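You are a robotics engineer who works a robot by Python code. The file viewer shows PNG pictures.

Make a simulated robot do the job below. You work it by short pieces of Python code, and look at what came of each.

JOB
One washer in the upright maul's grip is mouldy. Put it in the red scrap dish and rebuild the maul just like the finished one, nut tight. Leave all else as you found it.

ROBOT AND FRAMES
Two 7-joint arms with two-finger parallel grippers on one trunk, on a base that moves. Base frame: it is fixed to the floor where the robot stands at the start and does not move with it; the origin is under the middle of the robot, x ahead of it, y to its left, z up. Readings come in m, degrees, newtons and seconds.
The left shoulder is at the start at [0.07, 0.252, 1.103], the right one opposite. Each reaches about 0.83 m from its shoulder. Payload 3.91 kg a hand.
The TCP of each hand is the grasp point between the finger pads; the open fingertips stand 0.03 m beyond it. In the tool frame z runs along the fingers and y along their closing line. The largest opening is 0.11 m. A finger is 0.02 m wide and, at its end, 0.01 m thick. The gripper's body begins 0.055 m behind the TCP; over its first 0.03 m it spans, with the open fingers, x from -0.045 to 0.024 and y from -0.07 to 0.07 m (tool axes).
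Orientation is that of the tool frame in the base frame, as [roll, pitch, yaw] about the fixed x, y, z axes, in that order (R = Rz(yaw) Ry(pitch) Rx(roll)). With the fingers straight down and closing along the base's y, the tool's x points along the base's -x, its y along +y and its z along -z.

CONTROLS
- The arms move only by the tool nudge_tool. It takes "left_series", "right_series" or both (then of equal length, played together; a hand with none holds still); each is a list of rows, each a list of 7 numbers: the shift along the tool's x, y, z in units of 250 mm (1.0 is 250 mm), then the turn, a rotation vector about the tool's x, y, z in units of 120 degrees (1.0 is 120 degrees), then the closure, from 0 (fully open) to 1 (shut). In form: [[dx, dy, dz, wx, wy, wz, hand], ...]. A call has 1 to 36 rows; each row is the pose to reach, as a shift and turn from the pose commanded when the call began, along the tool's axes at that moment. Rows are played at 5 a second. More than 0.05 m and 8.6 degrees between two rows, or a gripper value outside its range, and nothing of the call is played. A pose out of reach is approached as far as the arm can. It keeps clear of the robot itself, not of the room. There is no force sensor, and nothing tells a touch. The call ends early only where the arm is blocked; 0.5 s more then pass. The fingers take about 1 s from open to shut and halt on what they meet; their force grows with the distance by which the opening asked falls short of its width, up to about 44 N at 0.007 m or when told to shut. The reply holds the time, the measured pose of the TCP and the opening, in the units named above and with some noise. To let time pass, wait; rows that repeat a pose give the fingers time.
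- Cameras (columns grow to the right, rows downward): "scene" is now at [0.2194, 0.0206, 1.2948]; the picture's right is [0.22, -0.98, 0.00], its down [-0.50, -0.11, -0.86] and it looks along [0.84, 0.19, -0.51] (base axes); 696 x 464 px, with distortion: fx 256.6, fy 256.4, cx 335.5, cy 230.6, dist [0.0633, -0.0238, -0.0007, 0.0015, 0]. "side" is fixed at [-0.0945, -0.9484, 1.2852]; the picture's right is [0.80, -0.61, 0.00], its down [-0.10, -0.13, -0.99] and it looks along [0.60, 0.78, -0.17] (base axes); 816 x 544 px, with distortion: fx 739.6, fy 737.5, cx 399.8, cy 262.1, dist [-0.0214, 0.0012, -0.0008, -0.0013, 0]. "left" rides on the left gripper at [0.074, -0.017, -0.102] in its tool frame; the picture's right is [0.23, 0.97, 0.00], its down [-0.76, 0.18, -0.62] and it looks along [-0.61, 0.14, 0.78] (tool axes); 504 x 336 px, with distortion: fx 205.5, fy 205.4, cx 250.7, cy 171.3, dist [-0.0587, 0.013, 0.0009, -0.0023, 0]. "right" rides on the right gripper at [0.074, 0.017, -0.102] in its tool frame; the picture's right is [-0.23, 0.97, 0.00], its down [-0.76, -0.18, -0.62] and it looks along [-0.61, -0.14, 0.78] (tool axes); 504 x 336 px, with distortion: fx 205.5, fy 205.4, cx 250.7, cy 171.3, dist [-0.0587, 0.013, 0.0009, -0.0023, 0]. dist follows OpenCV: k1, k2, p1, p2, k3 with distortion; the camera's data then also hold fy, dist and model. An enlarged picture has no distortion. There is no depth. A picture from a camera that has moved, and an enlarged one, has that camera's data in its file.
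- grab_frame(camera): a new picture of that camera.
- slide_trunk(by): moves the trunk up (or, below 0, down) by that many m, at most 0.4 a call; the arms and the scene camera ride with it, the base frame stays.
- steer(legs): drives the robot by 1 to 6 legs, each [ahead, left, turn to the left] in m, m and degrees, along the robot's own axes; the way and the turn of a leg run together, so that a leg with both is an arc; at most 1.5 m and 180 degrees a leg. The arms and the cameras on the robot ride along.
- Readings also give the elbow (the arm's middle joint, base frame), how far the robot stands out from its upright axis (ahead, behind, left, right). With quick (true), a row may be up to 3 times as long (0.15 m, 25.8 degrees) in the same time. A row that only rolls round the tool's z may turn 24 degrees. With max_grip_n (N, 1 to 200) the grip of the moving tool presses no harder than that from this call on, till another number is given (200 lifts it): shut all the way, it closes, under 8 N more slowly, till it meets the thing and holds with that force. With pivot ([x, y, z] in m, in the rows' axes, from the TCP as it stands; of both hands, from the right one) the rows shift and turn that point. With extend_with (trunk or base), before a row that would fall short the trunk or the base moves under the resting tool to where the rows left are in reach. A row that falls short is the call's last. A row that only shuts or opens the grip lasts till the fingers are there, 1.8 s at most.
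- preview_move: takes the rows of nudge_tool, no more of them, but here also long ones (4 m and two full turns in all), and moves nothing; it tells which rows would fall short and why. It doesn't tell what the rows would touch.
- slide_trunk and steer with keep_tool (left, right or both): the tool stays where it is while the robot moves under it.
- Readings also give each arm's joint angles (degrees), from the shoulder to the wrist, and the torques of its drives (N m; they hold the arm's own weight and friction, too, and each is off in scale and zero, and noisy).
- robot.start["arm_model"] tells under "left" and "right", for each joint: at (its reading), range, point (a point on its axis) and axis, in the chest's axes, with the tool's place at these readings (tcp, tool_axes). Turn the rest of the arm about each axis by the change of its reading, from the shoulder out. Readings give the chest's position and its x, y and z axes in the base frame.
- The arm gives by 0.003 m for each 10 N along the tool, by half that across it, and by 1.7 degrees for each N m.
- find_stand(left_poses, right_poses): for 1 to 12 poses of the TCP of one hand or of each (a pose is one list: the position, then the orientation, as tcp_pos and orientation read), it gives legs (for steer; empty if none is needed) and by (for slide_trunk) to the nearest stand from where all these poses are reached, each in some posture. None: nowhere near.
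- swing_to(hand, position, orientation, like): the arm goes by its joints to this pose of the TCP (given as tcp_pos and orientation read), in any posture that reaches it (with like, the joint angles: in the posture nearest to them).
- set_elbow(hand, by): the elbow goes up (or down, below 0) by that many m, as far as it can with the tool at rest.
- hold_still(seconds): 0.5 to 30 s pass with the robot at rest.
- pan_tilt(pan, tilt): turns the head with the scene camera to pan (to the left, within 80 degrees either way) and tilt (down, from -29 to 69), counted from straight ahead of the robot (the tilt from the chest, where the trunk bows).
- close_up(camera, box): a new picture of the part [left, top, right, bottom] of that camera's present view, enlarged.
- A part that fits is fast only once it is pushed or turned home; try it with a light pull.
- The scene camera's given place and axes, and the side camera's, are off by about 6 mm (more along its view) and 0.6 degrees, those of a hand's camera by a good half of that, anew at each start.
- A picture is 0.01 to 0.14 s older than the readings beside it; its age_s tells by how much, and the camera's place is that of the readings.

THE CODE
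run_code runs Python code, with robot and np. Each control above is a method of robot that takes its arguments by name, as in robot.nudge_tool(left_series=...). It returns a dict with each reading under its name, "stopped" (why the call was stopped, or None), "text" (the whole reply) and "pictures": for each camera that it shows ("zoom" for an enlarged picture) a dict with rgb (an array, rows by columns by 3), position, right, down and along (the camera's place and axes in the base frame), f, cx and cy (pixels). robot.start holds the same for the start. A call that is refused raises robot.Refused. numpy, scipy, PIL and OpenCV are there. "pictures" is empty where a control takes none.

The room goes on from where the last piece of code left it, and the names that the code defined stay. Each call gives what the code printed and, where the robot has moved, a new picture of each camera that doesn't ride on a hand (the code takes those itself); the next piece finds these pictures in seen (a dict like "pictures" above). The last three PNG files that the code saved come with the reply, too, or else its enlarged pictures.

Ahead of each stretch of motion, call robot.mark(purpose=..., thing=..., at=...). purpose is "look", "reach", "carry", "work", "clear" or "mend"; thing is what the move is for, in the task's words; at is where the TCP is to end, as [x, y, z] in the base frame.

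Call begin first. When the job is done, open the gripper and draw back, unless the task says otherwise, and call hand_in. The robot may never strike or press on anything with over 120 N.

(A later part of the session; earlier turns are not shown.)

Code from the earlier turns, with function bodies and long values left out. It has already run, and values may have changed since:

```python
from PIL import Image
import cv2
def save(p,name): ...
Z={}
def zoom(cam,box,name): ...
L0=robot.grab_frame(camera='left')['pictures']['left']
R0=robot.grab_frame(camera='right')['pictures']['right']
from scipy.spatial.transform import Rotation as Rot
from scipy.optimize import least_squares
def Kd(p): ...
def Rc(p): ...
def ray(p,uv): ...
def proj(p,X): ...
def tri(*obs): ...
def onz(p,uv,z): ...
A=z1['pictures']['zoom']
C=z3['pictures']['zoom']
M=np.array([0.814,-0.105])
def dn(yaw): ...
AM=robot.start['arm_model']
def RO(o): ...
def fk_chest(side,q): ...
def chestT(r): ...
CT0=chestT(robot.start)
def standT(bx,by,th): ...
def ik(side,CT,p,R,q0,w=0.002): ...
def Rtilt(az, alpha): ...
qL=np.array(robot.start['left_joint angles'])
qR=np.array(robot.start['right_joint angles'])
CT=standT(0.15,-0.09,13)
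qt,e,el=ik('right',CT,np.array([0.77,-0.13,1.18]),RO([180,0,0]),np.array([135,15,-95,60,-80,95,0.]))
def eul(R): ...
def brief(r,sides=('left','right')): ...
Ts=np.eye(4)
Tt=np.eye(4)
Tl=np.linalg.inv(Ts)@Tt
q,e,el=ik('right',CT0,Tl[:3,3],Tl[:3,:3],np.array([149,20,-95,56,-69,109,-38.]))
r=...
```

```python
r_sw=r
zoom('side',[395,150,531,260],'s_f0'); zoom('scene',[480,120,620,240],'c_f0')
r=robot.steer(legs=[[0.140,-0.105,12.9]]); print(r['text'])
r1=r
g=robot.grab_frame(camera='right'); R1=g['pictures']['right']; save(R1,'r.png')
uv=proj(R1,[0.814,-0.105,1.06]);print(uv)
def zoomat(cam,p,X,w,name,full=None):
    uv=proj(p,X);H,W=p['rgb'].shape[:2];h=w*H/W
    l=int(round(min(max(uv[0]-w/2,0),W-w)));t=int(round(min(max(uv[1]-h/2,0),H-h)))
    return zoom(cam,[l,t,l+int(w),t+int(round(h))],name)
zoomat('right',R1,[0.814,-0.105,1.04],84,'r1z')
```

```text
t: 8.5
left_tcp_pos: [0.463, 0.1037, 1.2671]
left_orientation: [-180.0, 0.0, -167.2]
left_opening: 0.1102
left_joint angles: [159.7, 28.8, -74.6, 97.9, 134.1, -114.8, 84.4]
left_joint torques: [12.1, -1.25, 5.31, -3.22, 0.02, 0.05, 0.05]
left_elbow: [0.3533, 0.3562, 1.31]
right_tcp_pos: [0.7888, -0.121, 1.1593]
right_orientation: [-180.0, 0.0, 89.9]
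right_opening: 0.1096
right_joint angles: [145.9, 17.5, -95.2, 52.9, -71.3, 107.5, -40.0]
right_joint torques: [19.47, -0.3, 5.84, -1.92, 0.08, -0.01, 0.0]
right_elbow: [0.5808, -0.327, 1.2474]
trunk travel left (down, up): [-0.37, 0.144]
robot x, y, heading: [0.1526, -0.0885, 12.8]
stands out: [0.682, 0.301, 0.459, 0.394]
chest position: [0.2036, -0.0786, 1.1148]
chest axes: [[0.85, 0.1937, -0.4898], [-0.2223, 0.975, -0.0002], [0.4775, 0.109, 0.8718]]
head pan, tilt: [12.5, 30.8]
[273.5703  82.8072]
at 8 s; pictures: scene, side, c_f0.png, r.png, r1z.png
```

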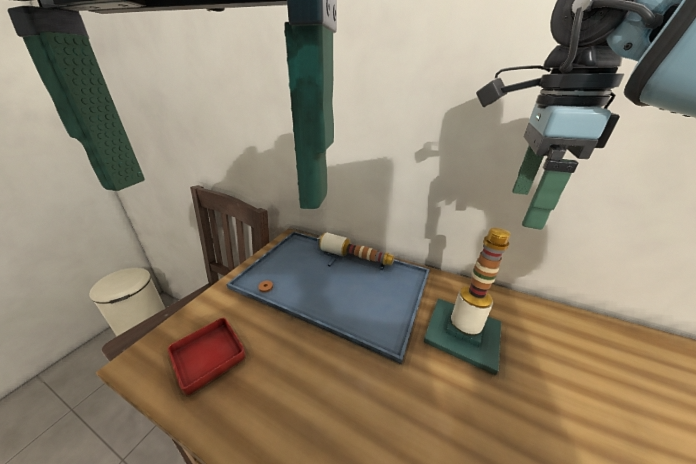

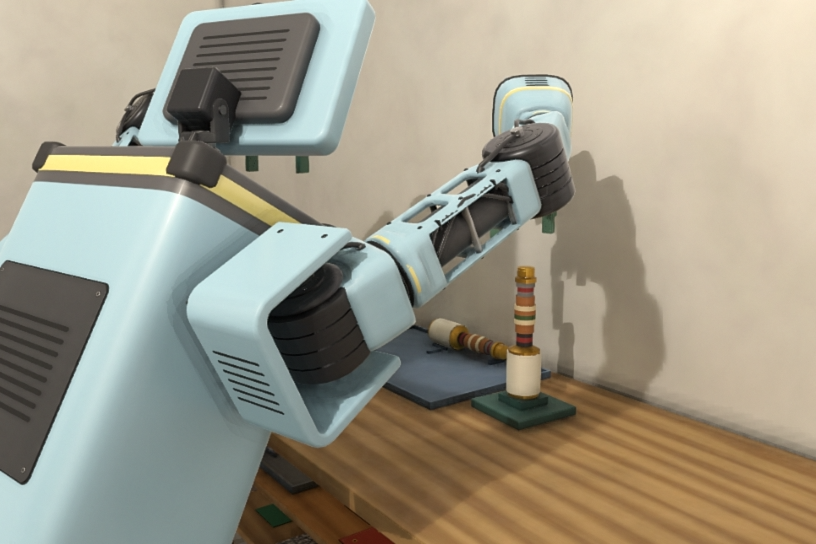

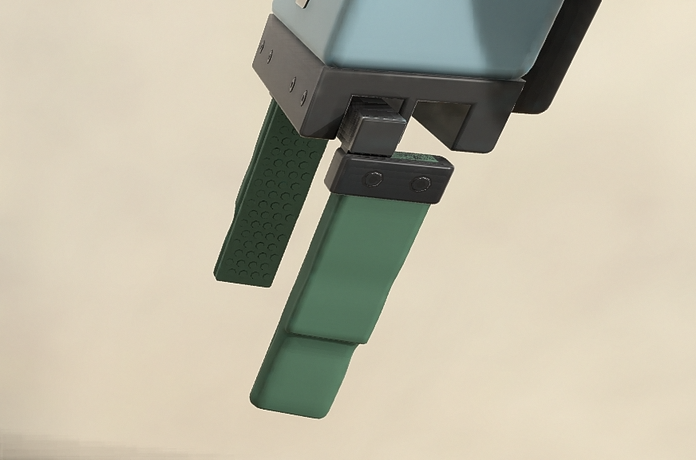

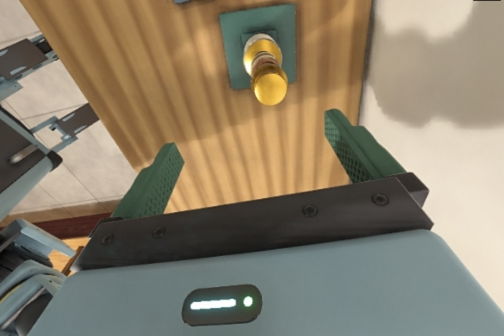

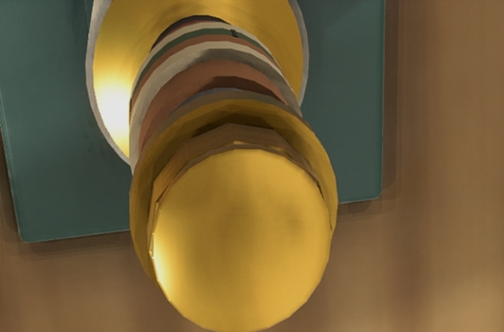

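```python
S1=seen['scene'];D1=seen['side']
zoom('right',[228,59,312,115],'r1_nut')
zoom('right',[175,0,331,104],'r1_st')
zoom('scene',[405,222,561,378],'c1_all')
zoom('scene',[435,222,551,299],'c1_up')
import os
def show(*names):
    for n in names: save(Z[n],n+'.png')
show('r1_nut','r1_st','c1_all')
```

```text
at 8 s; pictures: r1_nut.png, r1_st.png, c1_all.png
```

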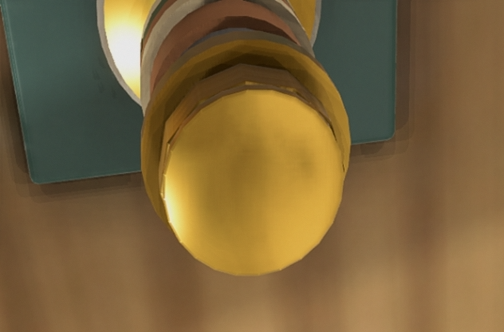

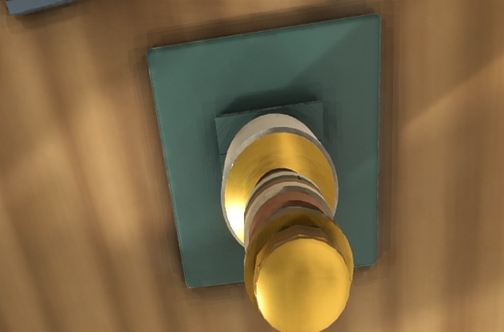

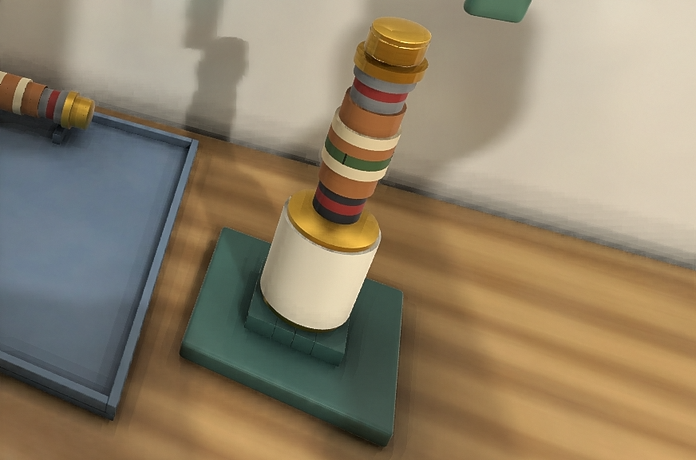

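```python
print(tri((Z['r1_nut'],(254,183)),(Z['c1_all'],(401,31))))
print(tri((Z['r1_nut'],(254,183)),(Z['s_up'],(412,45))))
print(tri((Z['r1_nut'],(254,183)),(Z['s_up'],(412,45)),(Z['c1_all'],(401,31)),(C,(375,53))))
print(tri((Z['r1_st'],(148,49)),(Z['c1_all'],(181,351))))
print(tri((Z['r1_st'],(188,288)),(Z['c1_all'],(390,435))))
print(tri((Z['r1_st'],(380,14)),(Z['c1_all'],(222,228))))
print(tri((Z['r1_st'],(376,266)),(Z['c1_all'],(404,292))))

from scipy.spatial.transform import Slerp
from scipy.interpolate import PchipInterpolator
LAST={'r':r1}
def meas(side,r=None):
    r=r or LAST['r']; return np.array(r[side+'_tcp_pos'],float),RO(r[side+'_orientation'])
CMD={s:list(meas(s))+[0.0] for s in('left','right')}
def cl(op): return float(np.clip(1-op/0.11,0,1))
def rows_of(side,poses):
    p0,R0,_=CMD[side];out=[]
    for p,R,g in poses:
        d=R0.T@(np.array(p)-p0)/0.25;w=Rot.from_matrix(R0.T@R).as_rotvec(degrees=True)/120
        out.append([*map(float,d),*map(float,w),float(g)])
    return out
def ease(n,kind=0.5):
    s=np.arange(1,n+1)/n; return (1-kind)*s+kind*(0.5-0.5*np.cos(np.pi*s))
def line(side,p,R=None,g=None,n=None,v=0.03,w=7.0,start=None,kind=0.7):
    p0,R0,g0=start or CMD[side];R=R0 if R is None else R;g=g0 if g is None else g;p=np.array(p,float)
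    rv=Rot.from_matrix(R0.T@R).as_rotvec()
    k=1+kind*0.571
    if n is None: n=int(max(1,np.ceil(k*np.linalg.norm(p-p0)/v),np.ceil(k*np.degrees(np.linalg.norm(rv))/w)))
    return [(p0+(p-p0)*s,R0@Rot.from_rotvec(rv*s).as_matrix(),g0+(g-g0)*s) for s in ease(n,kind)]
def play(left=None,right=None,quiet=False,**kw):
    a={}
    if left is not None and right is not None:
        n=max(len(left),len(right));left=left+[left[-1]]*(n-len(left));right=right+[right[-1]]*(n-len(right))
    if left is not None:a['left_series']=rows_of('left',left)
    if right is not None:a['right_series']=rows_of('right',right)
    r=robot.nudge_tool(**a,**kw);LAST['r']=r
    for s,ps in(('left',left),('right',right)):
        if ps is None: continue
        if r['stopped']: CMD[s]=list(meas(s))+[ps[-1][2]]
        else: CMD[s]=[np.array(ps[-1][0],float),ps[-1][1],ps[-1][2]]
        p,R=meas(s)
        if not quiet: print(s,'t',r['t'],'stop',r['stopped'],'p',p,r[s+'_orientation'],'err mm',((p-ps[-1][0])*1e3).round(1),'deg',Rot.from_matrix(R@ps[-1][1].T).as_rotvec(degrees=True).round(2),'open',r[s+'_opening'],'\n   q',r[s+'_joint angles'],'tau',r[s+'_joint torques'],'elbow',r[s+'_elbow'],'chest',r['chest position'])
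    return r
def preview(left=None,right=None):
    a={}
    if left is not None:a['left_series']=rows_of('left',left)
    if right is not None:a['right_series']=rows_of('right',right)
    print(robot.preview_move(**a)['text'])
def Rd(yaw): return RO([180,0,yaw])
P=line('right',[0.812,-0.106,1.125],Rd(-10),cl(0.08),w=8.4,kind=0.3);print(len(P));preview(right=P)
P2=line('right',[0.812,-0.106,1.085],Rd(-112),cl(0.06),w=8.4,start=P[-1],kind=0.3);preview(right=P+P2)
```

```text
(array([ 0.8099, -0.1062,  1.0746]), [0.0002, 0.0002])
(array([ 0.8099, -0.108 ,  1.0673]), [0.0003, 0.0003])
(array([ 0.8114, -0.1066,  1.0713]), [0.0014, 0.0043, 0.0024, 0.0024])
(array([ 0.7534, -0.0368,  0.8262]), [0.0012, 0.0012])
(array([ 0.7398, -0.1638,  0.8354]), [0.0006, 0.0006])
(array([ 0.8807, -0.0497,  0.8326]), [0.0006, 0.0006])
(array([ 0.8656, -0.1779,  0.8376]), [0.0002, 0.0002])
14
every row is in reach
right hand would fall short: row 26, 27, 28, 29 (row 26: joint 7 at its end (1 is at the shoulder); short by 0.002 m and 43.0 degrees; another posture of the arm reaches the last pose; with extend_with the robot looks for a place from which the rows are in reach)
at 8 s; pictures: scene, side
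```

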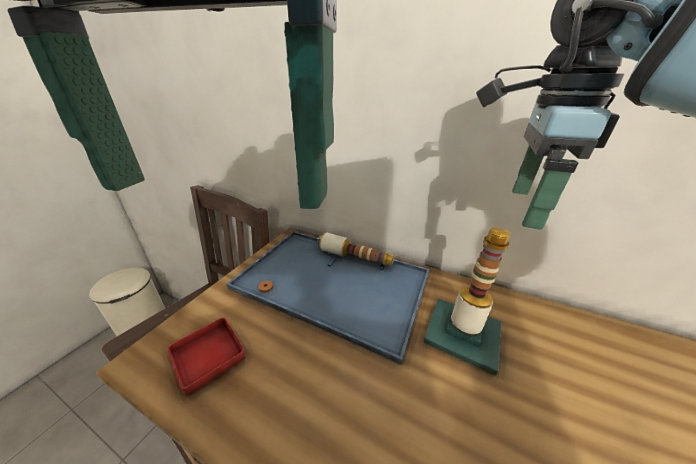

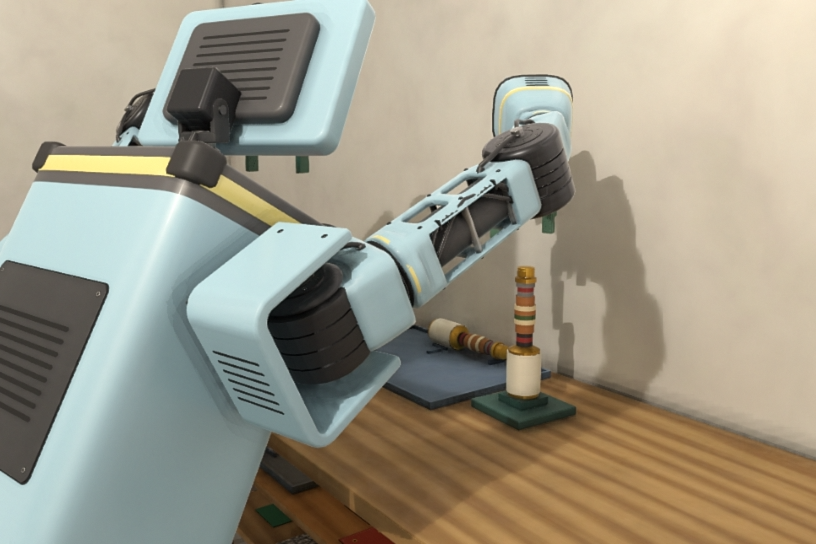

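```python
robot.mark(purpose='reach',thing='nut of the upright maul',at=[0.81,-0.107,1.085])
P=line('right',[0.810,-0.107,1.125],Rd(-10),cl(0.08),w=8.4,kind=0.3)
r2=play(right=P)
R2=robot.grab_frame(camera='right')['pictures']['right'];save(R2,'r.png')
zoomat('right',R2,[0.81,-0.107,1.071],84,'r2_nut')
zoomat('right',R2,[0.81,-0.107,0.89],168,'r2_st')
show('r2_nut','r2_st')
```

```text
right t 11.7 stop None p [ 0.8087 -0.108   1.1248] [179.9, -0.1, -10.1] err mm [-1.3 -1.  -0.2] deg [-0.12 -0.08 -0.1 ] open 0.0849 
   q [145.6, 13.9, -104.4, 47.9, -66.2, 101.4, 56.1] tau [20.47, -0.33, 5.74, -3.08, 0.09, 0.09, -0.07] elbow [0.5827, -0.3055, 1.2443] chest [0.2049, -0.0782, 1.1137]
at 12 s; pictures: scene, side, r.png, r2_nut.png, r2_st.png
```

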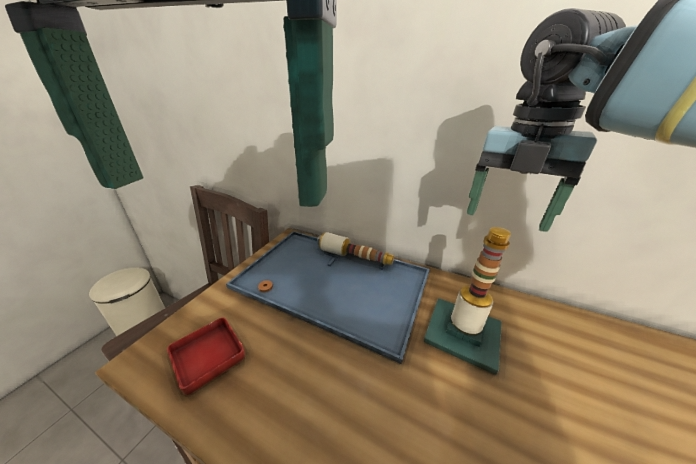

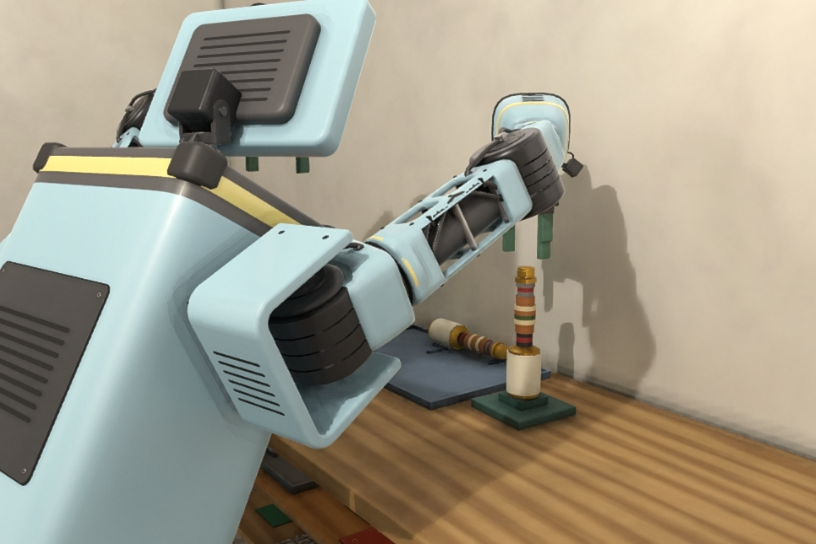

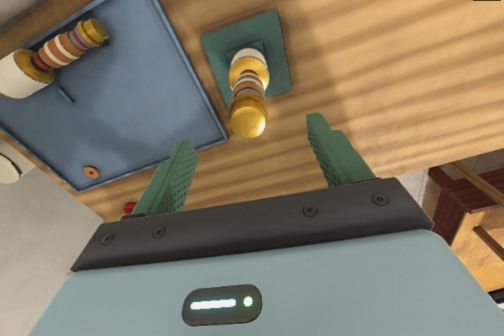

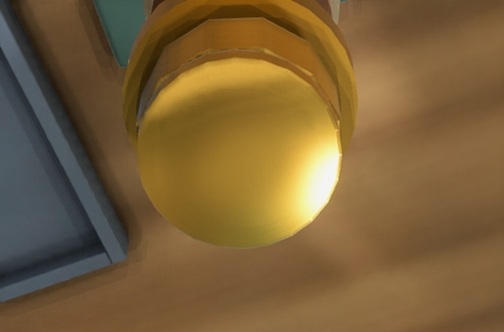

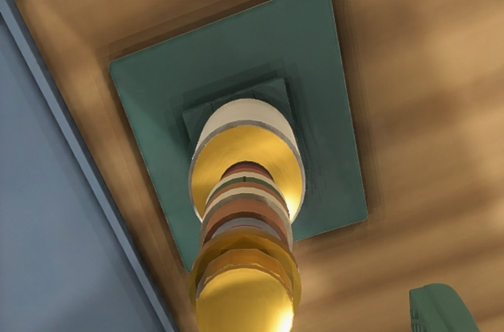

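```python
S2=seen['scene'];D2=seen['side']
zoom('right',[168,0,324,104],'r2_st')
zoom('side',[460,215,596,306],'s2_f')
zoom('scene',[455,170,575,250],'c2_f')
zoom('right',[50,135,134,191],'r2_spare')
zoom('right',[160,110,244,166],'r2_fl')
zoom('right',[275,95,359,151],'r2_fr')
show('r2_st','s2_f','c2_f')
print(robot.grab_frame(camera='right')['text'])
```

```text
taken
at 12 s; pictures: r2_st.png, s2_f.png, c2_f.png
```

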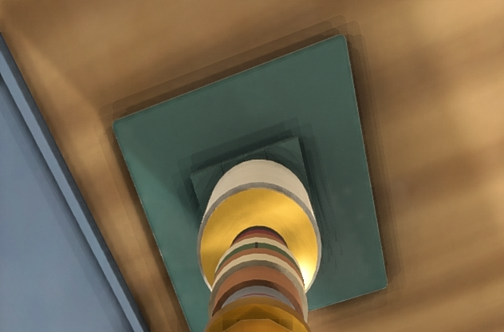

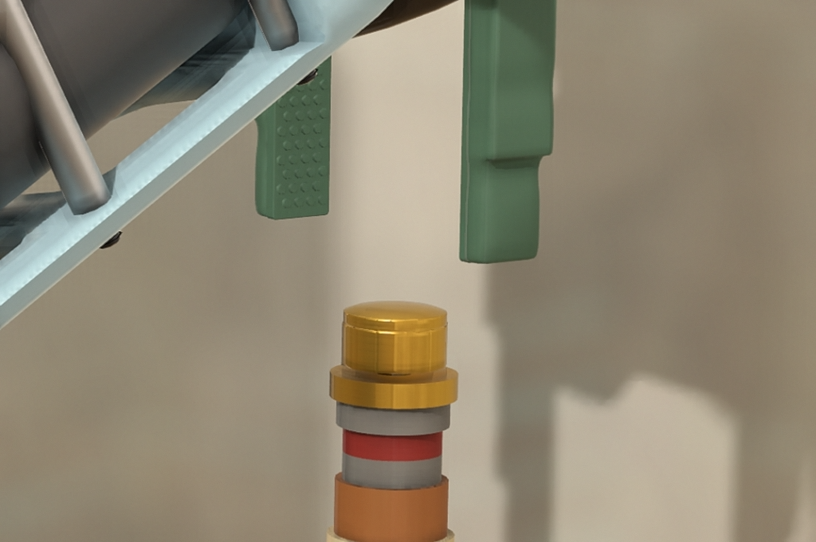

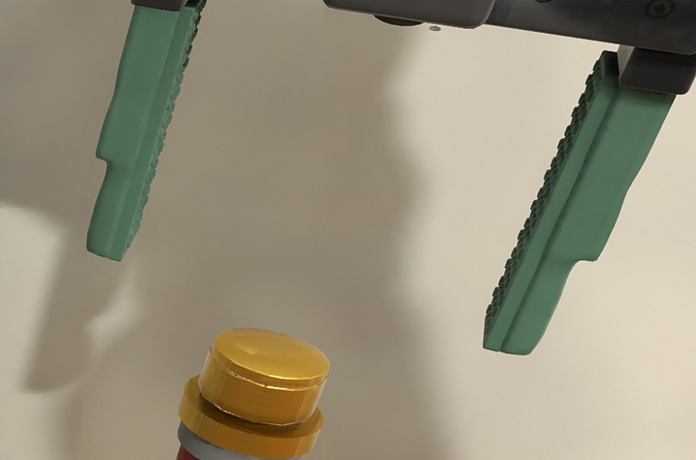

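```python
CAL={c:np.zeros(6) for c in('right','left','scene','side')}
SIG={'right':(0.0035,0.35),'left':(0.0035,0.35),'scene':(0.006,0.6),'side':(0.006,0.6)}
def cp(p,cam,cal=None):
    c=(cal or CAL)[cam];R=Rc(p);q=dict(p);R2_=R@Rot.from_rotvec(c[3:]).as_matrix()
    q['position']=np.array(p['position'])+R@c[:3];q['right'],q['down'],q['along']=R2_.T;return q
def camof(name): return {'r':'right','l':'left','c':'scene','s':'side'}[name[0]]
def zc(name): return cp(Z[name],camof(name))
Z['s_A']=A;Z['c_C']=C
OBS=[] # (landmark, picture, uv, sigma px)
def ob(l,n,uv,s=2.0): OBS.append((l,n,np.array(uv,float),s))
ob('nut','r1_nut',(254,183));ob('nut','r2_nut',(240,153));ob('nut','c1_all',(401,31));ob('nut','s_up',(412,45));ob('nut','c2_f',(270,356));ob('nut','s2_f',(395,312))
ob('NL','r1_st',(148,49));ob('NR','r1_st',(188,288));ob('FL','r1_st',(380,14));ob('FR','r1_st',(376,266))
ob('FL','r2_st',(113,123));ob('FR','r2_st',(345,34));ob('NR','r2_st',(387,288))
ob('NL','c1_all',(181,351));ob('NR','c1_all',(390,435));ob('FL','c1_all',(222,228));ob('FR','c1_all',(404,292))
ob('NR','s_A',(373,498));ob('NL','s_A',(231,433));ob('FR','s_A',(546,457))
TOBS=[] # (tool pose, point in tool, picture, uv, sigma)
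def tob(r,side,pt,n,uv,s=3.): p,R=meas(side,r);TOBS.append((p+R@np.array(pt),n,np.array(uv,float),s))
h=0.0849/2
# yaw -10: tool y = (sin, -cos): +y finger is on the right (base -y)
print(meas('right',r2)[1])
tob(r2,'right',[-0.009,-h,0.03],'s2_f',(273,219));tob(r2,'right',[0.009,-h,0.03],'s2_f',(328,214))
tob(r2,'right',[-0.009,h,0.03],'s2_f',(461,261))
tob(r2,'right',[-0.009,-h,0.03],'c2_f',(121,261));tob(r2,'right',[-0.009,h,0.03],'c2_f',(484,348))
def BA(verbose=True,init=None):
    names=sorted({o[0] for o in OBS});cams=list(CAL)
    X0=[]
    for l in names:
        os_=[(zc(n),uv) for ll,n,uv,s in OBS if ll==l];X0.append(tri(*os_)[0])
    x0=np.r_[np.concatenate([CAL[c] for c in cams]),np.concatenate(X0)]
    def f(x,lab=None):
        cal={c:x[6*i:6*i+6] for i,c in enumerate(cams)};X=dict(zip(names,x[24:].reshape(-1,3)));res=[];cache={}
        def G(n):
            if n not in cache: cache[n]=cp(Z[n],camof(n),cal)
            return cache[n]
        for l,n,uv,s in OBS:
            e=proj(G(n),X[l])-uv;res+=list(e/s)
            if lab is not None: lab.append((l,n,e.round(1)))
        for Pw,n,uv,s in TOBS:
            e=proj(G(n),Pw)-uv;res+=list(e/s)
            if lab is not None: lab.append(('tool',n,e.round(1)))
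        for c in cams: res+=list(cal[c][:3]/SIG[c][0])+list(np.degrees(cal[c][3:])/SIG[c][1])
        return np.array(res)
    s=least_squares(f,x0,x_scale=1e-3)
    for i,c in enumerate(cams): CAL[c]=s.x[6*i:6*i+6].copy()
    cov=np.linalg.inv(s.jac.T@s.jac);sd_=np.sqrt(np.diag(cov))
    LM=dict(zip(names,s.x[24:].reshape(-1,3)))
    if verbose:
        lab=[];f(s.x,lab)
        for l in lab: print(l)
    for i,c in enumerate(cams): print(c,(CAL[c][:3]*1e3).round(1),np.degrees(CAL[c][3:]).round(2),'sd',(sd_[6*i:6*i+3]*1e3).round(1))
    for i,l in enumerate(names): print(l,LM[l],'sd',(sd_[24+3*i:27+3*i]*1e3).round(1))
    return LM
LM=BA()
```

```text
[[ 0.9845 -0.1754  0.0014]
 [-0.1754 -0.9845 -0.002 ]
 [ 0.0017  0.0017 -1.    ]]
('nut', 'r1_nut', array([-0. , -0.6]))
('nut', 'r2_nut', array([0.2, 0.7]))
('nut', 'c1_all', array([-0.3,  0.2]))
('nut', 's_up', array([1.1, 0.1]))
('nut', 'c2_f', array([ 0.4, -0.8]))
('nut', 's2_f', array([0.3, 0.9]))
('NL', 'r1_st', array([-0.2,  1.6]))
('NR', 'r1_st', array([-0. , -0.9]))
('FL', 'r1_st', array([0. , 0.3]))
('FR', 'r1_st', array([ 0.3, -1. ]))
('FL', 'r2_st', array([-0.8,  0.2]))
('FR', 'r2_st', array([ 0.7, -0. ]))
('NR', 'r2_st', array([-0.1, -1. ]))
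('NL', 'c1_all', array([-0.7, -3.1]))
('NR', 'c1_all', array([1.1, 0.5]))
('FL', 'c1_all', array([0.3, 0.4]))
('FR', 'c1_all', array([-0.5,  1.5]))
('NR', 's_A', array([-1. , -0.5]))
('NL', 's_A', array([-1.2,  1.7]))
('FR', 's_A', array([ 0.5, -1. ]))
('tool', 's2_f', array([ 2.6, -0.5]))
('tool', 's2_f', array([-1.4, -0.2]))
('tool', 's2_f', array([-2.6, -1.7]))
('tool', 'c2_f', array([1.4, 1.6]))
('tool', 'c2_f', array([-1.9,  0.5]))
right [1.7 1.5 0.2] [ 0.09  0.11 -0.25] sd [0.7 0.7 2.2]
left [ 0. -0. -0.] [-0. -0.  0.] sd [3.5 3.5 3.5]
scene [ 3.9 -0.1  8.7] [0.15 0.27 0.58] sd [3.2 3.  2.8]
side [-0.9 -2.5 -1. ] [0.19 0.09 0.37] sd [5.1 5.2 5.3]
FL [ 0.8816 -0.051   0.834 ] sd [1.1 0.9 2.9]
FR [ 0.8679 -0.1786  0.8347] sd [0.9 0.8 1.7]
NL [ 0.7547 -0.0375  0.8325] sd [1.1 1.  1.7]
NR [ 0.7417 -0.1637  0.8364] sd [0.9 0.8 1.6]
nut [ 0.8116 -0.108   1.0725] sd [0.3 0.3 0.5]
at 12 s; pictures: none, as the robot has not moved
```

```python
def sync(side): 
    p,R=meas(side);CMD[side][0]=p;CMD[side][1]=R
sync('right')
robot.mark(purpose='reach',thing='nut of the upright maul',at=[0.8116,-0.108,1.088])
P=line('right',[0.8116,-0.108,1.088],Rd(-116),0.55,w=8.4,kind=0.3)
r3=play(right=P)
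R3=robot.grab_frame(camera='right')['pictures']['right'];save(R3,'r.png')
zoomat('right',R3,[0.8116,-0.108,1.068],126,'r3_nut')
zoom('right',[168,0,324,104],'r3_st')
zoom('side',[460,235,596,326],'s3_f')
zoom('scene',[445,200,561,277],'c3_f')
show('r3_nut','s3_f','c3_f')
```

```text
right t 15.2 stop None p [ 0.8131 -0.1073  1.0883] [179.7, 0.1, -115.9] err mm [1.5 0.7 0.3] deg [0.22 0.23 0.1 ] open 0.0489 
   q [146.8, 14.5, -114.8, 52.2, -58.5, 93.5, 161.6] tau [19.72, 0.5, 5.8, -3.78, 0.18, 0.11, -0.06] elbow [0.5811, -0.3099, 1.2436] chest [0.2048, -0.0784, 1.114]
at 15 s; pictures: scene, side, r3_nut.png, s3_f.png, c3_f.png
```

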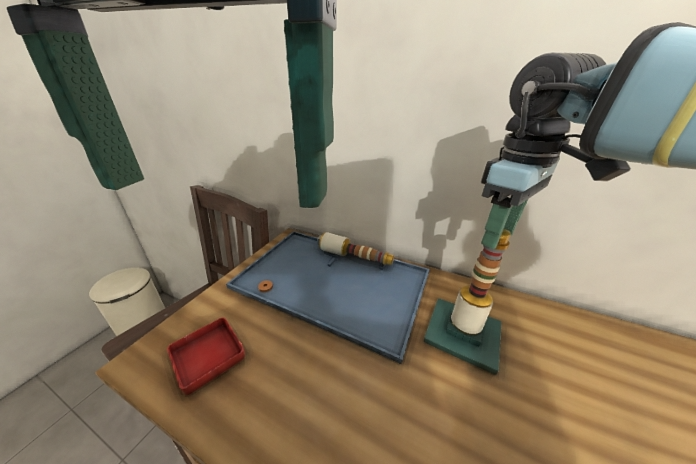

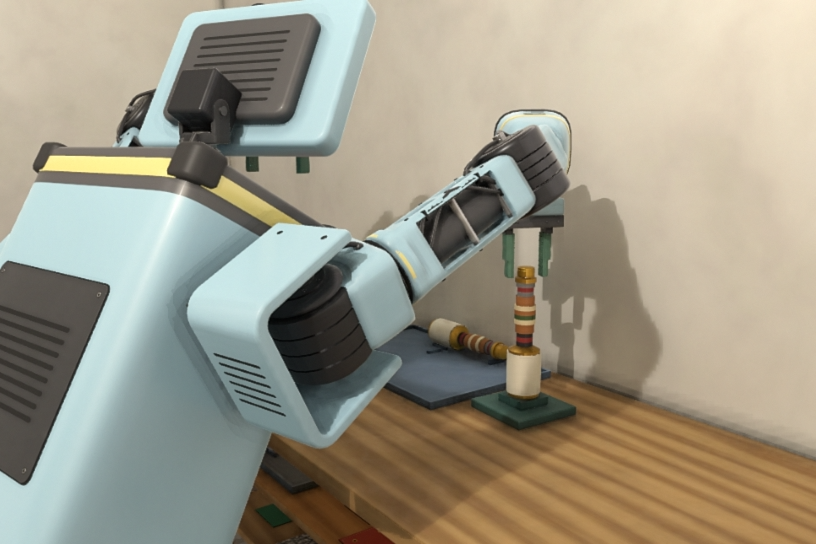

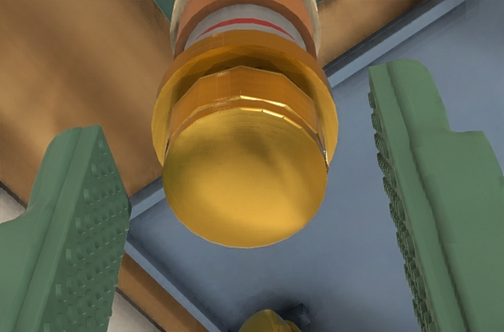

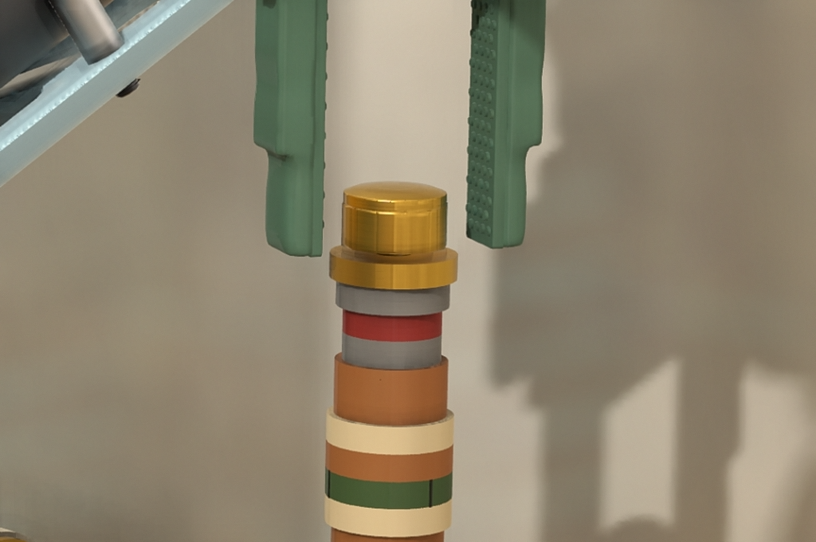

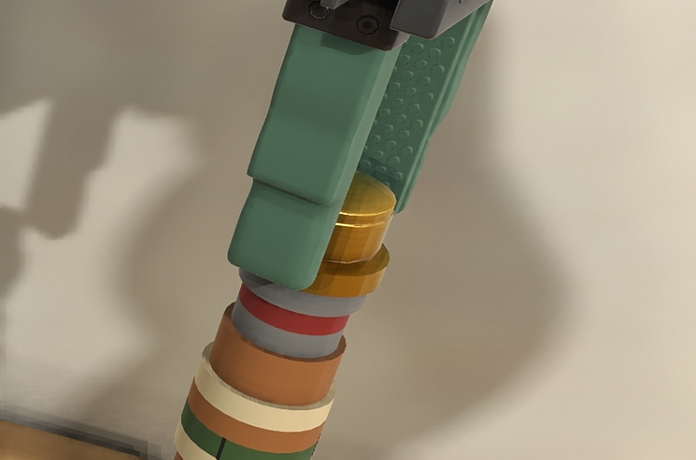

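```python
def overlay(name,circles=(),pts=(),scale=2,out=None,crop=None):
    p=zc(name);im=np.ascontiguousarray(np.asarray(p['rgb']).astype(np.uint8));im=cv2.resize(im,None,fx=scale,fy=scale,interpolation=cv2.INTER_CUBIC)
    t=np.linspace(0,2*np.pi,73)
    for c in circles:
        ctr,rad=np.array(c[0]),c[1];R=c[2] if len(c)>2 else np.eye(3)
        uv=(proj(p,ctr+rad*(np.outer(np.cos(t),R[:,0])+np.outer(np.sin(t),R[:,1])))+0.5)*scale-0.5
        for u in uv: cv2.circle(im,(int(round(u[0])),int(round(u[1]))),1,(0,255,255),-1)
    for X in pts:
        u=(proj(p,X)+0.5)*scale-0.5;cv2.drawMarker(im,(int(round(u[0])),int(round(u[1]))),(255,0,255),cv2.MARKER_CROSS,12,1)
    if crop: im=im[crop[1]*scale:crop[3]*scale,crop[0]*scale:crop[2]*scale]
    Image.fromarray(im).save((out or name+'_o')+'.png')
def tips(side,r=None,op=None):
    r=r or LAST['r'];p,R=meas(side,r);h=(op or r[side+'_opening'])/2
    return [p+R@np.array([a*0.01,b*h,0.03]) for a in(-1,1) for b in(-1,1)]
n=LM['nut']
overlay('r3_nut',[(n,0.015),(n-[0,0,0.018],0.018)],tips('right')+[n])
overlay('s3_f',[(n,0.015)]+[(n-[0,0,0.018+0.008*k],0.018) for k in (0,1,6,7,8,9,10)],tips('right')+[n],crop=(220,100,600,542))
overlay('r3_st',pts=[LM[k] for k in LM])
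```

```text
at 15 s; pictures: r3_nut_o.png, s3_f_o.png, r3_st_o.png
```

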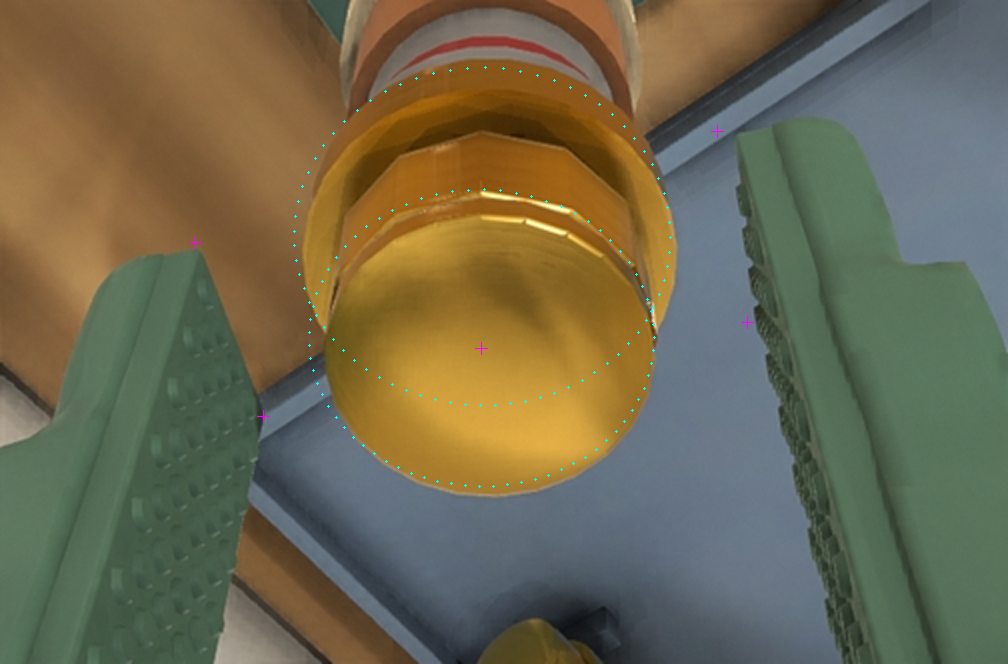

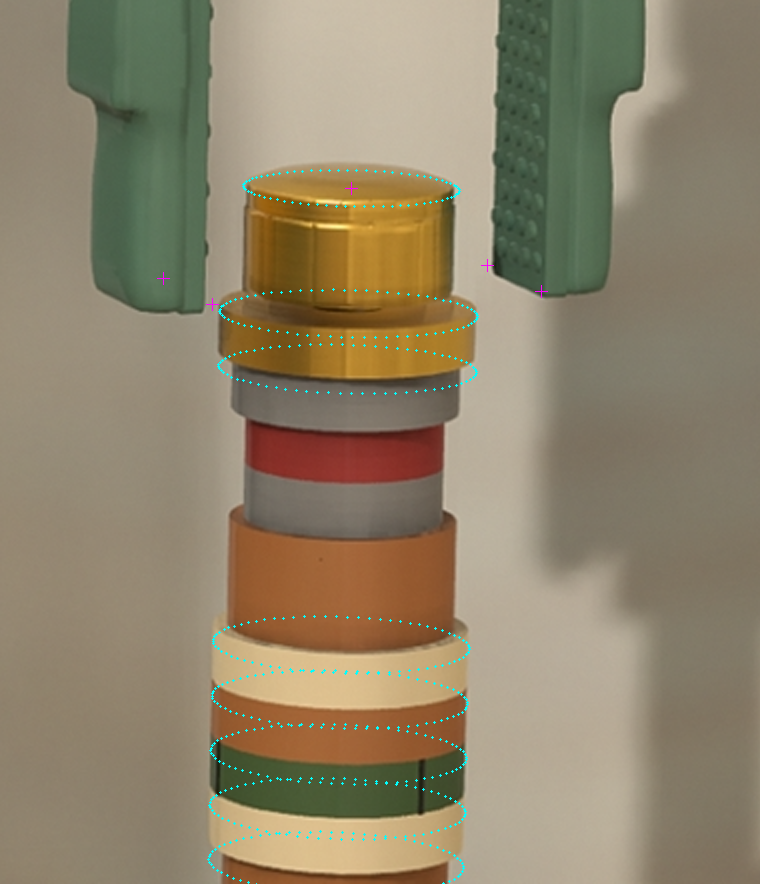

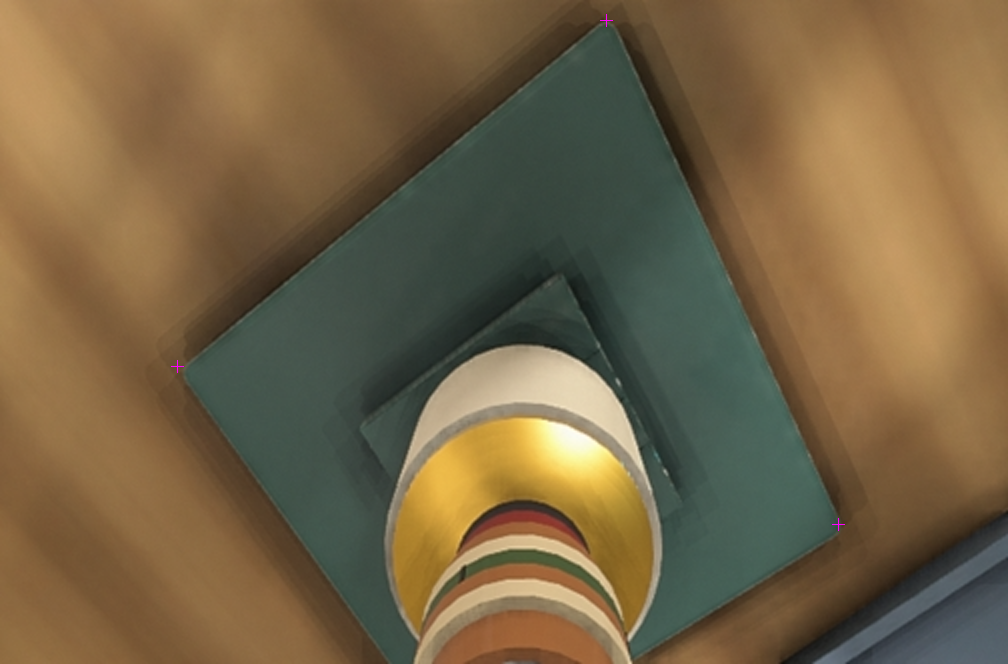

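```python
OBS[:]=[o for o in OBS if o[0]!='nut']
ob('FR','r3_st',(92,186));ob('NR','r3_st',(304,10));ob('NL','r3_st',(419,268))
EOBS=[] # circle landmark, picture, dict of extremes
def eob(l,n,s=1.5,**k): EOBS.append((l,n,k,s))
eob('nut','r1_nut',L=164,R=343,T=90,B=275);eob('nut','r2_nut',L=138,R=341,T=58,B=247);eob('nut','r3_nut',L=163,R=327,T=108,B=247.3)
eob('nut','s2_f',L=343.5,R=446.5,B=321);eob('nut','s3_f',L=344,R=446.5,B=201.5);eob('nut','c2_f',L=211,R=329,B=381)
CIRC={'nut':np.r_[LM['nut'],0.0145]}
TOBS=[]
def tob(r,side,sx,sy,n,uv,s=2.): p,R=meas(side,r);TOBS.append((p,R,sx,sy,r[side+'_opening']/2,n,np.array(uv,float),s))
tob(r2,'right',-1,-1,'s2_f',(273,219));tob(r2,'right',1,-1,'s2_f',(328,214));tob(r2,'right',-1,1,'s2_f',(461,261))
tob(r2,'right',-1,-1,'c2_f',(121,261));tob(r2,'right',-1,1,'c2_f',(484,348))
tob(r3,'right',1,-1,'r3_nut',(100.5,124));tob(r3,'right',-1,-1,'r3_nut',(131,205),3);tob(r3,'right',1,1,'r3_nut',(368,68))
tob(r3,'right',1,1,'s3_f',(321.5,256));tob(r3,'right',1,-1,'s3_f',(493,247.5));tob(r3,'right',-1,-1,'s3_f',(467,237))
FG=np.array([0.0095,0.0,0.03])
TT=np.linspace(0,2*np.pi,121);CS=np.c_[np.cos(TT),np.sin(TT),0*TT]
def extremes(p,c,rad,R=None):
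    uv=proj(p,c+rad*(CS if R is None else CS@R.T));return dict(L=uv[:,0].min(),R=uv[:,0].max(),T=uv[:,1].min(),B=uv[:,1].max())
def BA(verbose=True):
    global FG
    names=sorted({o[0] for o in OBS});cams=list(CAL);cn=list(CIRC)
    X0=[LM[l] if l in LM else tri(*[(zc(n),uv) for ll,n,uv,s in OBS if ll==l])[0] for l in names]
    x0=np.r_[np.concatenate([CAL[c] for c in cams]),FG,np.concatenate(X0),np.concatenate([CIRC[c] for c in cn])];k=27+3*len(names)
    def f(x,lab=None):
        cal={c:x[6*i:6*i+6] for i,c in enumerate(cams)};fg=x[24:27];X=dict(zip(names,x[27:k].reshape(-1,3)));CC=dict(zip(cn,x[k:].reshape(-1,4)));res=[];cache={}
        def G(n):
            if n not in cache: cache[n]=cp(Z[n],camof(n),cal)
            return cache[n]
        def add(l,n,e,s):
            res.extend(e/s)
            if lab is not None: lab.append((l,n,e.round(1)))
        for l,n,uv,s in OBS: add(l,n,proj(G(n),X[l])-uv,s)
        for p,R,sx,sy,h,n,uv,s in TOBS: add('tip',n,proj(G(n),p+R@np.array([sx*fg[0],sy*(h+fg[1]),fg[2]]))-uv,s)
        for l,n,kk,s in EOBS:
            ex=extremes(G(n),CC[l][:3],CC[l][3]);add(l,n,np.array([ex[a]-b for a,b in kk.items()]),s)
        for c in cams: res+=list(cal[c][:3]/SIG[c][0])+list(np.degrees(cal[c][3:])/SIG[c][1])
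        res+=list((fg-[0.0095,0,0.03])/[0.001,0.001,0.0007])
        return np.array(res)
    s=least_squares(f,x0,x_scale=1e-3,loss='soft_l1',f_scale=1.5)
    for i,c in enumerate(cams): CAL[c]=s.x[6*i:6*i+6].copy()
    FG=s.x[24:27];sd_=np.sqrt(np.diag(np.linalg.pinv(s.jac.T@s.jac)))
    LM.update(dict(zip(names,s.x[27:k].reshape(-1,3))));CIRC.update(dict(zip(cn,s.x[k:].reshape(-1,4))))
    if verbose:
        lab=[];f(s.x,lab);print('; '.join(f'{a} {b} {c}' for a,b,c in lab))
    for i,c in enumerate(cams): print(c,(CAL[c][:3]*1e3).round(1),np.degrees(CAL[c][3:]).round(2),'sd',(sd_[6*i:6*i+3]*1e3).round(1))
    print('finger',FG)
    for i,l in enumerate(names): print(l,LM[l],'sd',(sd_[27+3*i:30+3*i]*1e3).round(1))
    for i,l in enumerate(cn): print('circle',l,CIRC[l],'sd',(sd_[k+4*i:k+4+4*i]*1e3).round(1))
BA()
print('stand centre',np.mean([LM[k] for k in('FL','FR','NL','NR')],0))
p,R=meas('right');print('tip centre',p+R[:,2]*0.025)
```

```text
NL r1_st [0.5 0.4]; NR r1_st [-0.4 -0. ]; FL r1_st [0.2 0.5]; FR r1_st [ 0.2 -1.4]; FL r2_st [-1.   0.3]; FR r2_st [-0.5  1.5]; NR r2_st [ 0.1 -0. ]; NL c1_all [-1.5 -6.4]; NR c1_all [2.  0.1]; FL c1_all [0.2 0.5]; FR c1_all [-0.5  0.7]; NR s_A [-1.3  0.3]; NL s_A [-2.   0.5]; FR s_A [ 0.9 -0.5]; FR r3_st [-2.2 -0.6]; NR r3_st [-0.4  1.1]; NL r3_st [-0.9 -3. ]; tip s2_f [0.  1.4]; tip s2_f [-0.7  1.4]; tip s2_f [-1.4  1. ]; tip c2_f [-1.2  1.7]; tip c2_f [0.8 2.2]; tip r3_nut [-0.9  1.5]; tip r3_nut [0.  1.6]; tip r3_nut [-4.1  1.9]; tip s3_f [ 1.3 -2.5]; tip s3_f [ 0.4 -0.6]; tip s3_f [ 0.7 -2.2]; nut r1_nut [ 1.4  2.7 -1.5 -0.7]; nut r2_nut [-0.2  0.4  2.1  2. ]; nut r3_nut [ 0.2 -1.3 -2.5 -3.2]; nut s2_f [-0.1  0.8  0.1]; nut s3_f [-0.8  0.5  0.2]; nut c2_f [ 1.3 -1.1 -2. ]
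right [ 1.   1.2 -3.3] [-0.12  0.18 -0.2 ] sd [0.5 0.6 1.3]
left [ 0. -0. -0.] [ 0. -0. -0.] sd [3.5 3.5 3.5]
scene [2.8 2.2 5.5] [0.34 0.17 0.4 ] sd [3.3 3.1 3. ]
side [-0.8 -1.5 -1.3] [0.25 0.07 0.31] sd [4.9 5.  5.2]
finger [0.0096 0.0009 0.0301]
FL [ 0.8825 -0.0503  0.8327] sd [0.9 0.8 3. ]
FR [ 0.8685 -0.1784  0.8349] sd [0.8 0.7 1.8]
NL [ 0.7552 -0.0362  0.8333] sd [0.9 0.9 1.8]
NR [ 0.741  -0.1642  0.8367] sd [0.7 0.6 1.6]
circle nut [ 0.8117 -0.1075  1.0731  0.0145] sd [0.2 0.1 0.8 0.1]
stand centre [ 0.8118 -0.1073  0.8344]
tip centre [ 0.813  -0.1072  1.0633]
at 15 s; pictures: none, as the robot has not moved
```

```python
MOUNT={}
for s,pic in(('left',L0),('right',R0)):
    p,R=meas(s,robot.start);MOUNT[s]=(R.T@(np.array(pic['position'])-p),R.T@Rc(pic));print(s,MOUNT[s])
def nomM(sg):
    al=np.array([-0.074,-sg*0.01725,0.0954]);return al
def implied(side,pic):
    t,Rm=MOUNT[side];R=Rc(pic)@Rm.T;return np.array(pic['position'])-R@t,R
for r_,nm in((r1,'r1_nut'),(r2,'r2_nut'),(r2,'r2_fr'),(r3,'r3_nut'),(r3,'r3_st')):
    p,R=implied('right',Z[nm]);print(nm,p,eul(R).round(2),r_['right_tcp_pos'],r_['right_orientation'])
for i in range(4):
    g=robot.grab_frame(camera='right');p,R=implied('right',g['pictures']['right']);print(p,eul(R).round(2),list(g.keys()))
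```

```text
left (array([ 0.0727, -0.018 , -0.1024]), array([[ 0.2256, -0.762 , -0.6071],
       [ 0.9742,  0.1766,  0.1404],
       [ 0.0002, -0.6231,  0.7822]]))
right (array([ 0.0743,  0.0161, -0.1021]), array([[-0.2265, -0.7609, -0.608 ],
       [ 0.974 , -0.1763, -0.1422],
       [ 0.001 , -0.6244,  0.7811]]))
r1_nut [ 0.789  -0.1213  1.1605] [179.87  -0.06  89.87] [0.7888, -0.121, 1.1593] [-180.0, 0.0, 89.9]
r2_nut [ 0.8097 -0.1086  1.1257] [179.75  -0.13 -10.15] [0.8087, -0.108, 1.1248] [179.9, -0.1, -10.1]
r2_fr [ 0.8097 -0.1086  1.1257] [179.75  -0.13 -10.15] [0.8087, -0.108, 1.1248] [179.9, -0.1, -10.1]
r3_nut [ 0.8114 -0.1068  1.0894] [ 179.65    0.02 -115.99] [0.8131, -0.1073, 1.0883] [179.7, 0.1, -115.9]
r3_st [ 0.8114 -0.1068  1.0894] [ 179.65    0.02 -115.99] [0.8131, -0.1073, 1.0883] [179.7, 0.1, -115.9]
[ 0.8114 -0.1068  1.0894] [ 179.65    0.02 -115.99] ['stopped', 'text', 'taken', 'pictures']
[ 0.8114 -0.1068  1.0894] [ 179.65    0.02 -115.99] ['stopped', 'text', 'taken', 'pictures']
[ 0.8114 -0.1068  1.0894] [ 179.65    0.02 -115.99] ['stopped', 'text', 'taken', 'pictures']
[ 0.8114 -0.1068  1.0894] [ 179.65    0.02 -115.99] ['stopped', 'text', 'taken', 'pictures']
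at 15 s; pictures: none, as the robot has not moved
```

```python
def nomR(sg):
    # camera swung by phi about tool z, looking at the TCP
    pos=np.array([0.074,sg*0.0172,-0.102]);h=pos[:2]/np.linalg.norm(pos[:2]);right=np.array([-h[1],h[0],0])
    al=np.array([-h[0]*0.6232,-h[1]*0.6232,0.7821]);al/=np.linalg.norm(al);return np.array([right,np.cross(al,right),al]).T
print(nomR(1))
for s,sg in(('left',-1),('right',1)): MOUNT[s]=(np.array([0.074,sg*0.0172,-0.102]),nomR(sg))
for r_,pic in((robot.start,R0),(r1,Z['r1_nut']),(r2,Z['r2_nut']),(r3,Z['r3_nut'])):
    p,R=implied('right',pic);pm,Rm=meas('right',r_);print(p,eul(R).round(2),'reading-implied mm',((pm-p)*1e3).round(1),Rot.from_matrix(Rm@R.T).as_rotvec(degrees=True).round(2))
p,R=implied('left',L0);pm,Rm=meas('left',robot.start);print(p,eul(R).round(2),((pm-p)*1e3).round(1))
for r_ in (robot.start,r_sw,r1,r2,r3):
    T=chestT(r_)@fk_chest('right',r_['right_joint angles'])[0];print('fk-reading',((T[:3,3]-r_['right_tcp_pos'])*1e3).round(1),r_['left_tcp_pos'],r_['left_orientation'])
```

```text
[[-0.2264 -0.7618 -0.607 ]
 [ 0.974  -0.1771 -0.1411]
 [ 0.     -0.6232  0.7821]]
[ 0.3557 -0.2462  1.2964] [-179.92   -0.02  179.99] reading-implied mm [ 0.1  1.2 -0.2] [0.08 0.08 0.01]
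[ 0.7877 -0.1212  1.1607] [179.94   0.02  89.87] reading-implied mm [ 1.1  0.2 -1.4] [0.02 0.06 0.03]
[ 0.81   -0.1074  1.1259] [179.83  -0.05 -10.15] reading-implied mm [-1.3 -0.6 -1.1] [ 0.06 -0.06  0.05]
[ 0.8124 -0.1075  1.0895] [ 179.73    0.1  -115.99] reading-implied mm [ 0.7  0.2 -1.2] [0.01 0.03 0.09]
[0.346  0.12   1.2676] [-179.99   -0.   -179.94] [-1.3  0.9 -0.4]
fk-reading [-0.   0.2 -0.3] [0.3447, 0.1209, 1.2672] [-180.0, 0.0, -179.9]
fk-reading [-0.6  0.2 -0.4] [0.3447, 0.1209, 1.2671] [-180.0, 0.0, -179.9]
fk-reading [-1.9 -0.4  0.5] [0.463, 0.1037, 1.2671] [-180.0, 0.0, -167.2]
fk-reading [ 0.3 -0.2  0.5] [0.4635, 0.1036, 1.2671] [-180.0, 0.0, -167.2]
fk-reading [-1.  -0.5  0.3] [0.4635, 0.1035, 1.2671] [-180.0, 0.0, -167.2]
at 15 s; pictures: none, as the robot has not moved
```

```python
def now(side):
    return implied(side,robot.grab_frame(camera=side)['pictures'][side])
TOBS=[]
def tob(pose,op,sx,sy,n,uv,s=2.): TOBS.append((pose[0],pose[1],sx,sy,op/2,n,np.array(uv,float),s))
p2=implied('right',Z['r2_nut']);p3=implied('right',Z['r3_nut'])
tob(p2,0.0849,-1,-1,'s2_f',(273,219));tob(p2,0.0849,1,-1,'s2_f',(328,214));tob(p2,0.0849,-1,1,'s2_f',(461,261))
tob(p2,0.0849,-1,-1,'c2_f',(121,261));tob(p2,0.0849,-1,1,'c2_f',(484,348))
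tob(p3,0.0489,1,-1,'r3_nut',(100.5,124));tob(p3,0.0489,-1,-1,'r3_nut',(131,205),3);tob(p3,0.0489,1,1,'r3_nut',(368,68))
tob(p3,0.0489,1,1,'s3_f',(321.5,256));tob(p3,0.0489,1,-1,'s3_f',(493,247.5));tob(p3,0.0489,-1,-1,'s3_f',(467,237))
BA()
print('tip centre',p3[0]+p3[1][:,2]*0.025)
```

```text
NL r1_st [0.4 0.3]; NR r1_st [-0.4 -0.1]; FL r1_st [0.2 0.5]; FR r1_st [ 0.1 -1.5]; FL r2_st [-0.9  0.3]; FR r2_st [-0.4  1.6]; NR r2_st [0.1 0. ]; NL c1_all [-1.4 -6.4]; NR c1_all [1.8 0.2]; FL c1_all [0.3 0.5]; FR c1_all [-0.7  0.8]; NR s_A [-1.   0.3]; NL s_A [-1.5  0.5]; FR s_A [ 1.3 -0.7]; FR r3_st [-2.2 -0.6]; NR r3_st [-0.3  1. ]; NL r3_st [-0.7 -3. ]; tip s2_f [1.3 1.2]; tip s2_f [0.5 1.2]; tip s2_f [0.3 0.2]; tip c2_f [-2.6  0.6]; tip c2_f [-0.5  1. ]; tip r3_nut [-0.2  0.3]; tip r3_nut [0.8 0.8]; tip r3_nut [-0.9  0.2]; tip s3_f [-0.5 -2.3]; tip s3_f [-0.4 -0.7]; tip s3_f [-0.1 -2.2]; nut r1_nut [ 1.5  2.7 -1.3 -0.6]; nut r2_nut [-0.5 -0.   2.8  2.5]; nut r3_nut [-0.1 -1.7 -1.4 -2.3]; nut s2_f [-0.3  0.6  0.4]; nut s3_f [-0.9  0.3  0.6]; nut c2_f [ 2.3 -0.2 -0.6]
right [ 1.2  1.6 -3.9] [-0.14  0.13 -0.14] sd [0.5 0.6 1.3]
left [-0.  0. -0.] [0. 0. 0.] sd [3.5 3.5 3.5]
scene [2.  0.5 5.8] [0.27 0.28 0.39] sd [3.4 3.  3. ]
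side [-0.7 -2.1 -0.3] [0.29 0.08 0.39] sd [4.9 5.  5.1]
finger [0.0096 0.001  0.0301]
FL [ 0.8825 -0.0505  0.8341] sd [0.9 0.8 3. ]
FR [ 0.8682 -0.1784  0.8363] sd [0.8 0.7 1.8]
NL [ 0.7554 -0.0363  0.8348] sd [0.8 0.8 1.8]
NR [ 0.741  -0.164   0.8381] sd [0.7 0.6 1.6]
circle nut [ 0.8118 -0.1075  1.0741  0.0144] sd [0.2 0.1 0.8 0.1]
tip centre [ 0.8123 -0.1074  1.0645]
at 15 s; pictures: none, as the robot has not moved
```

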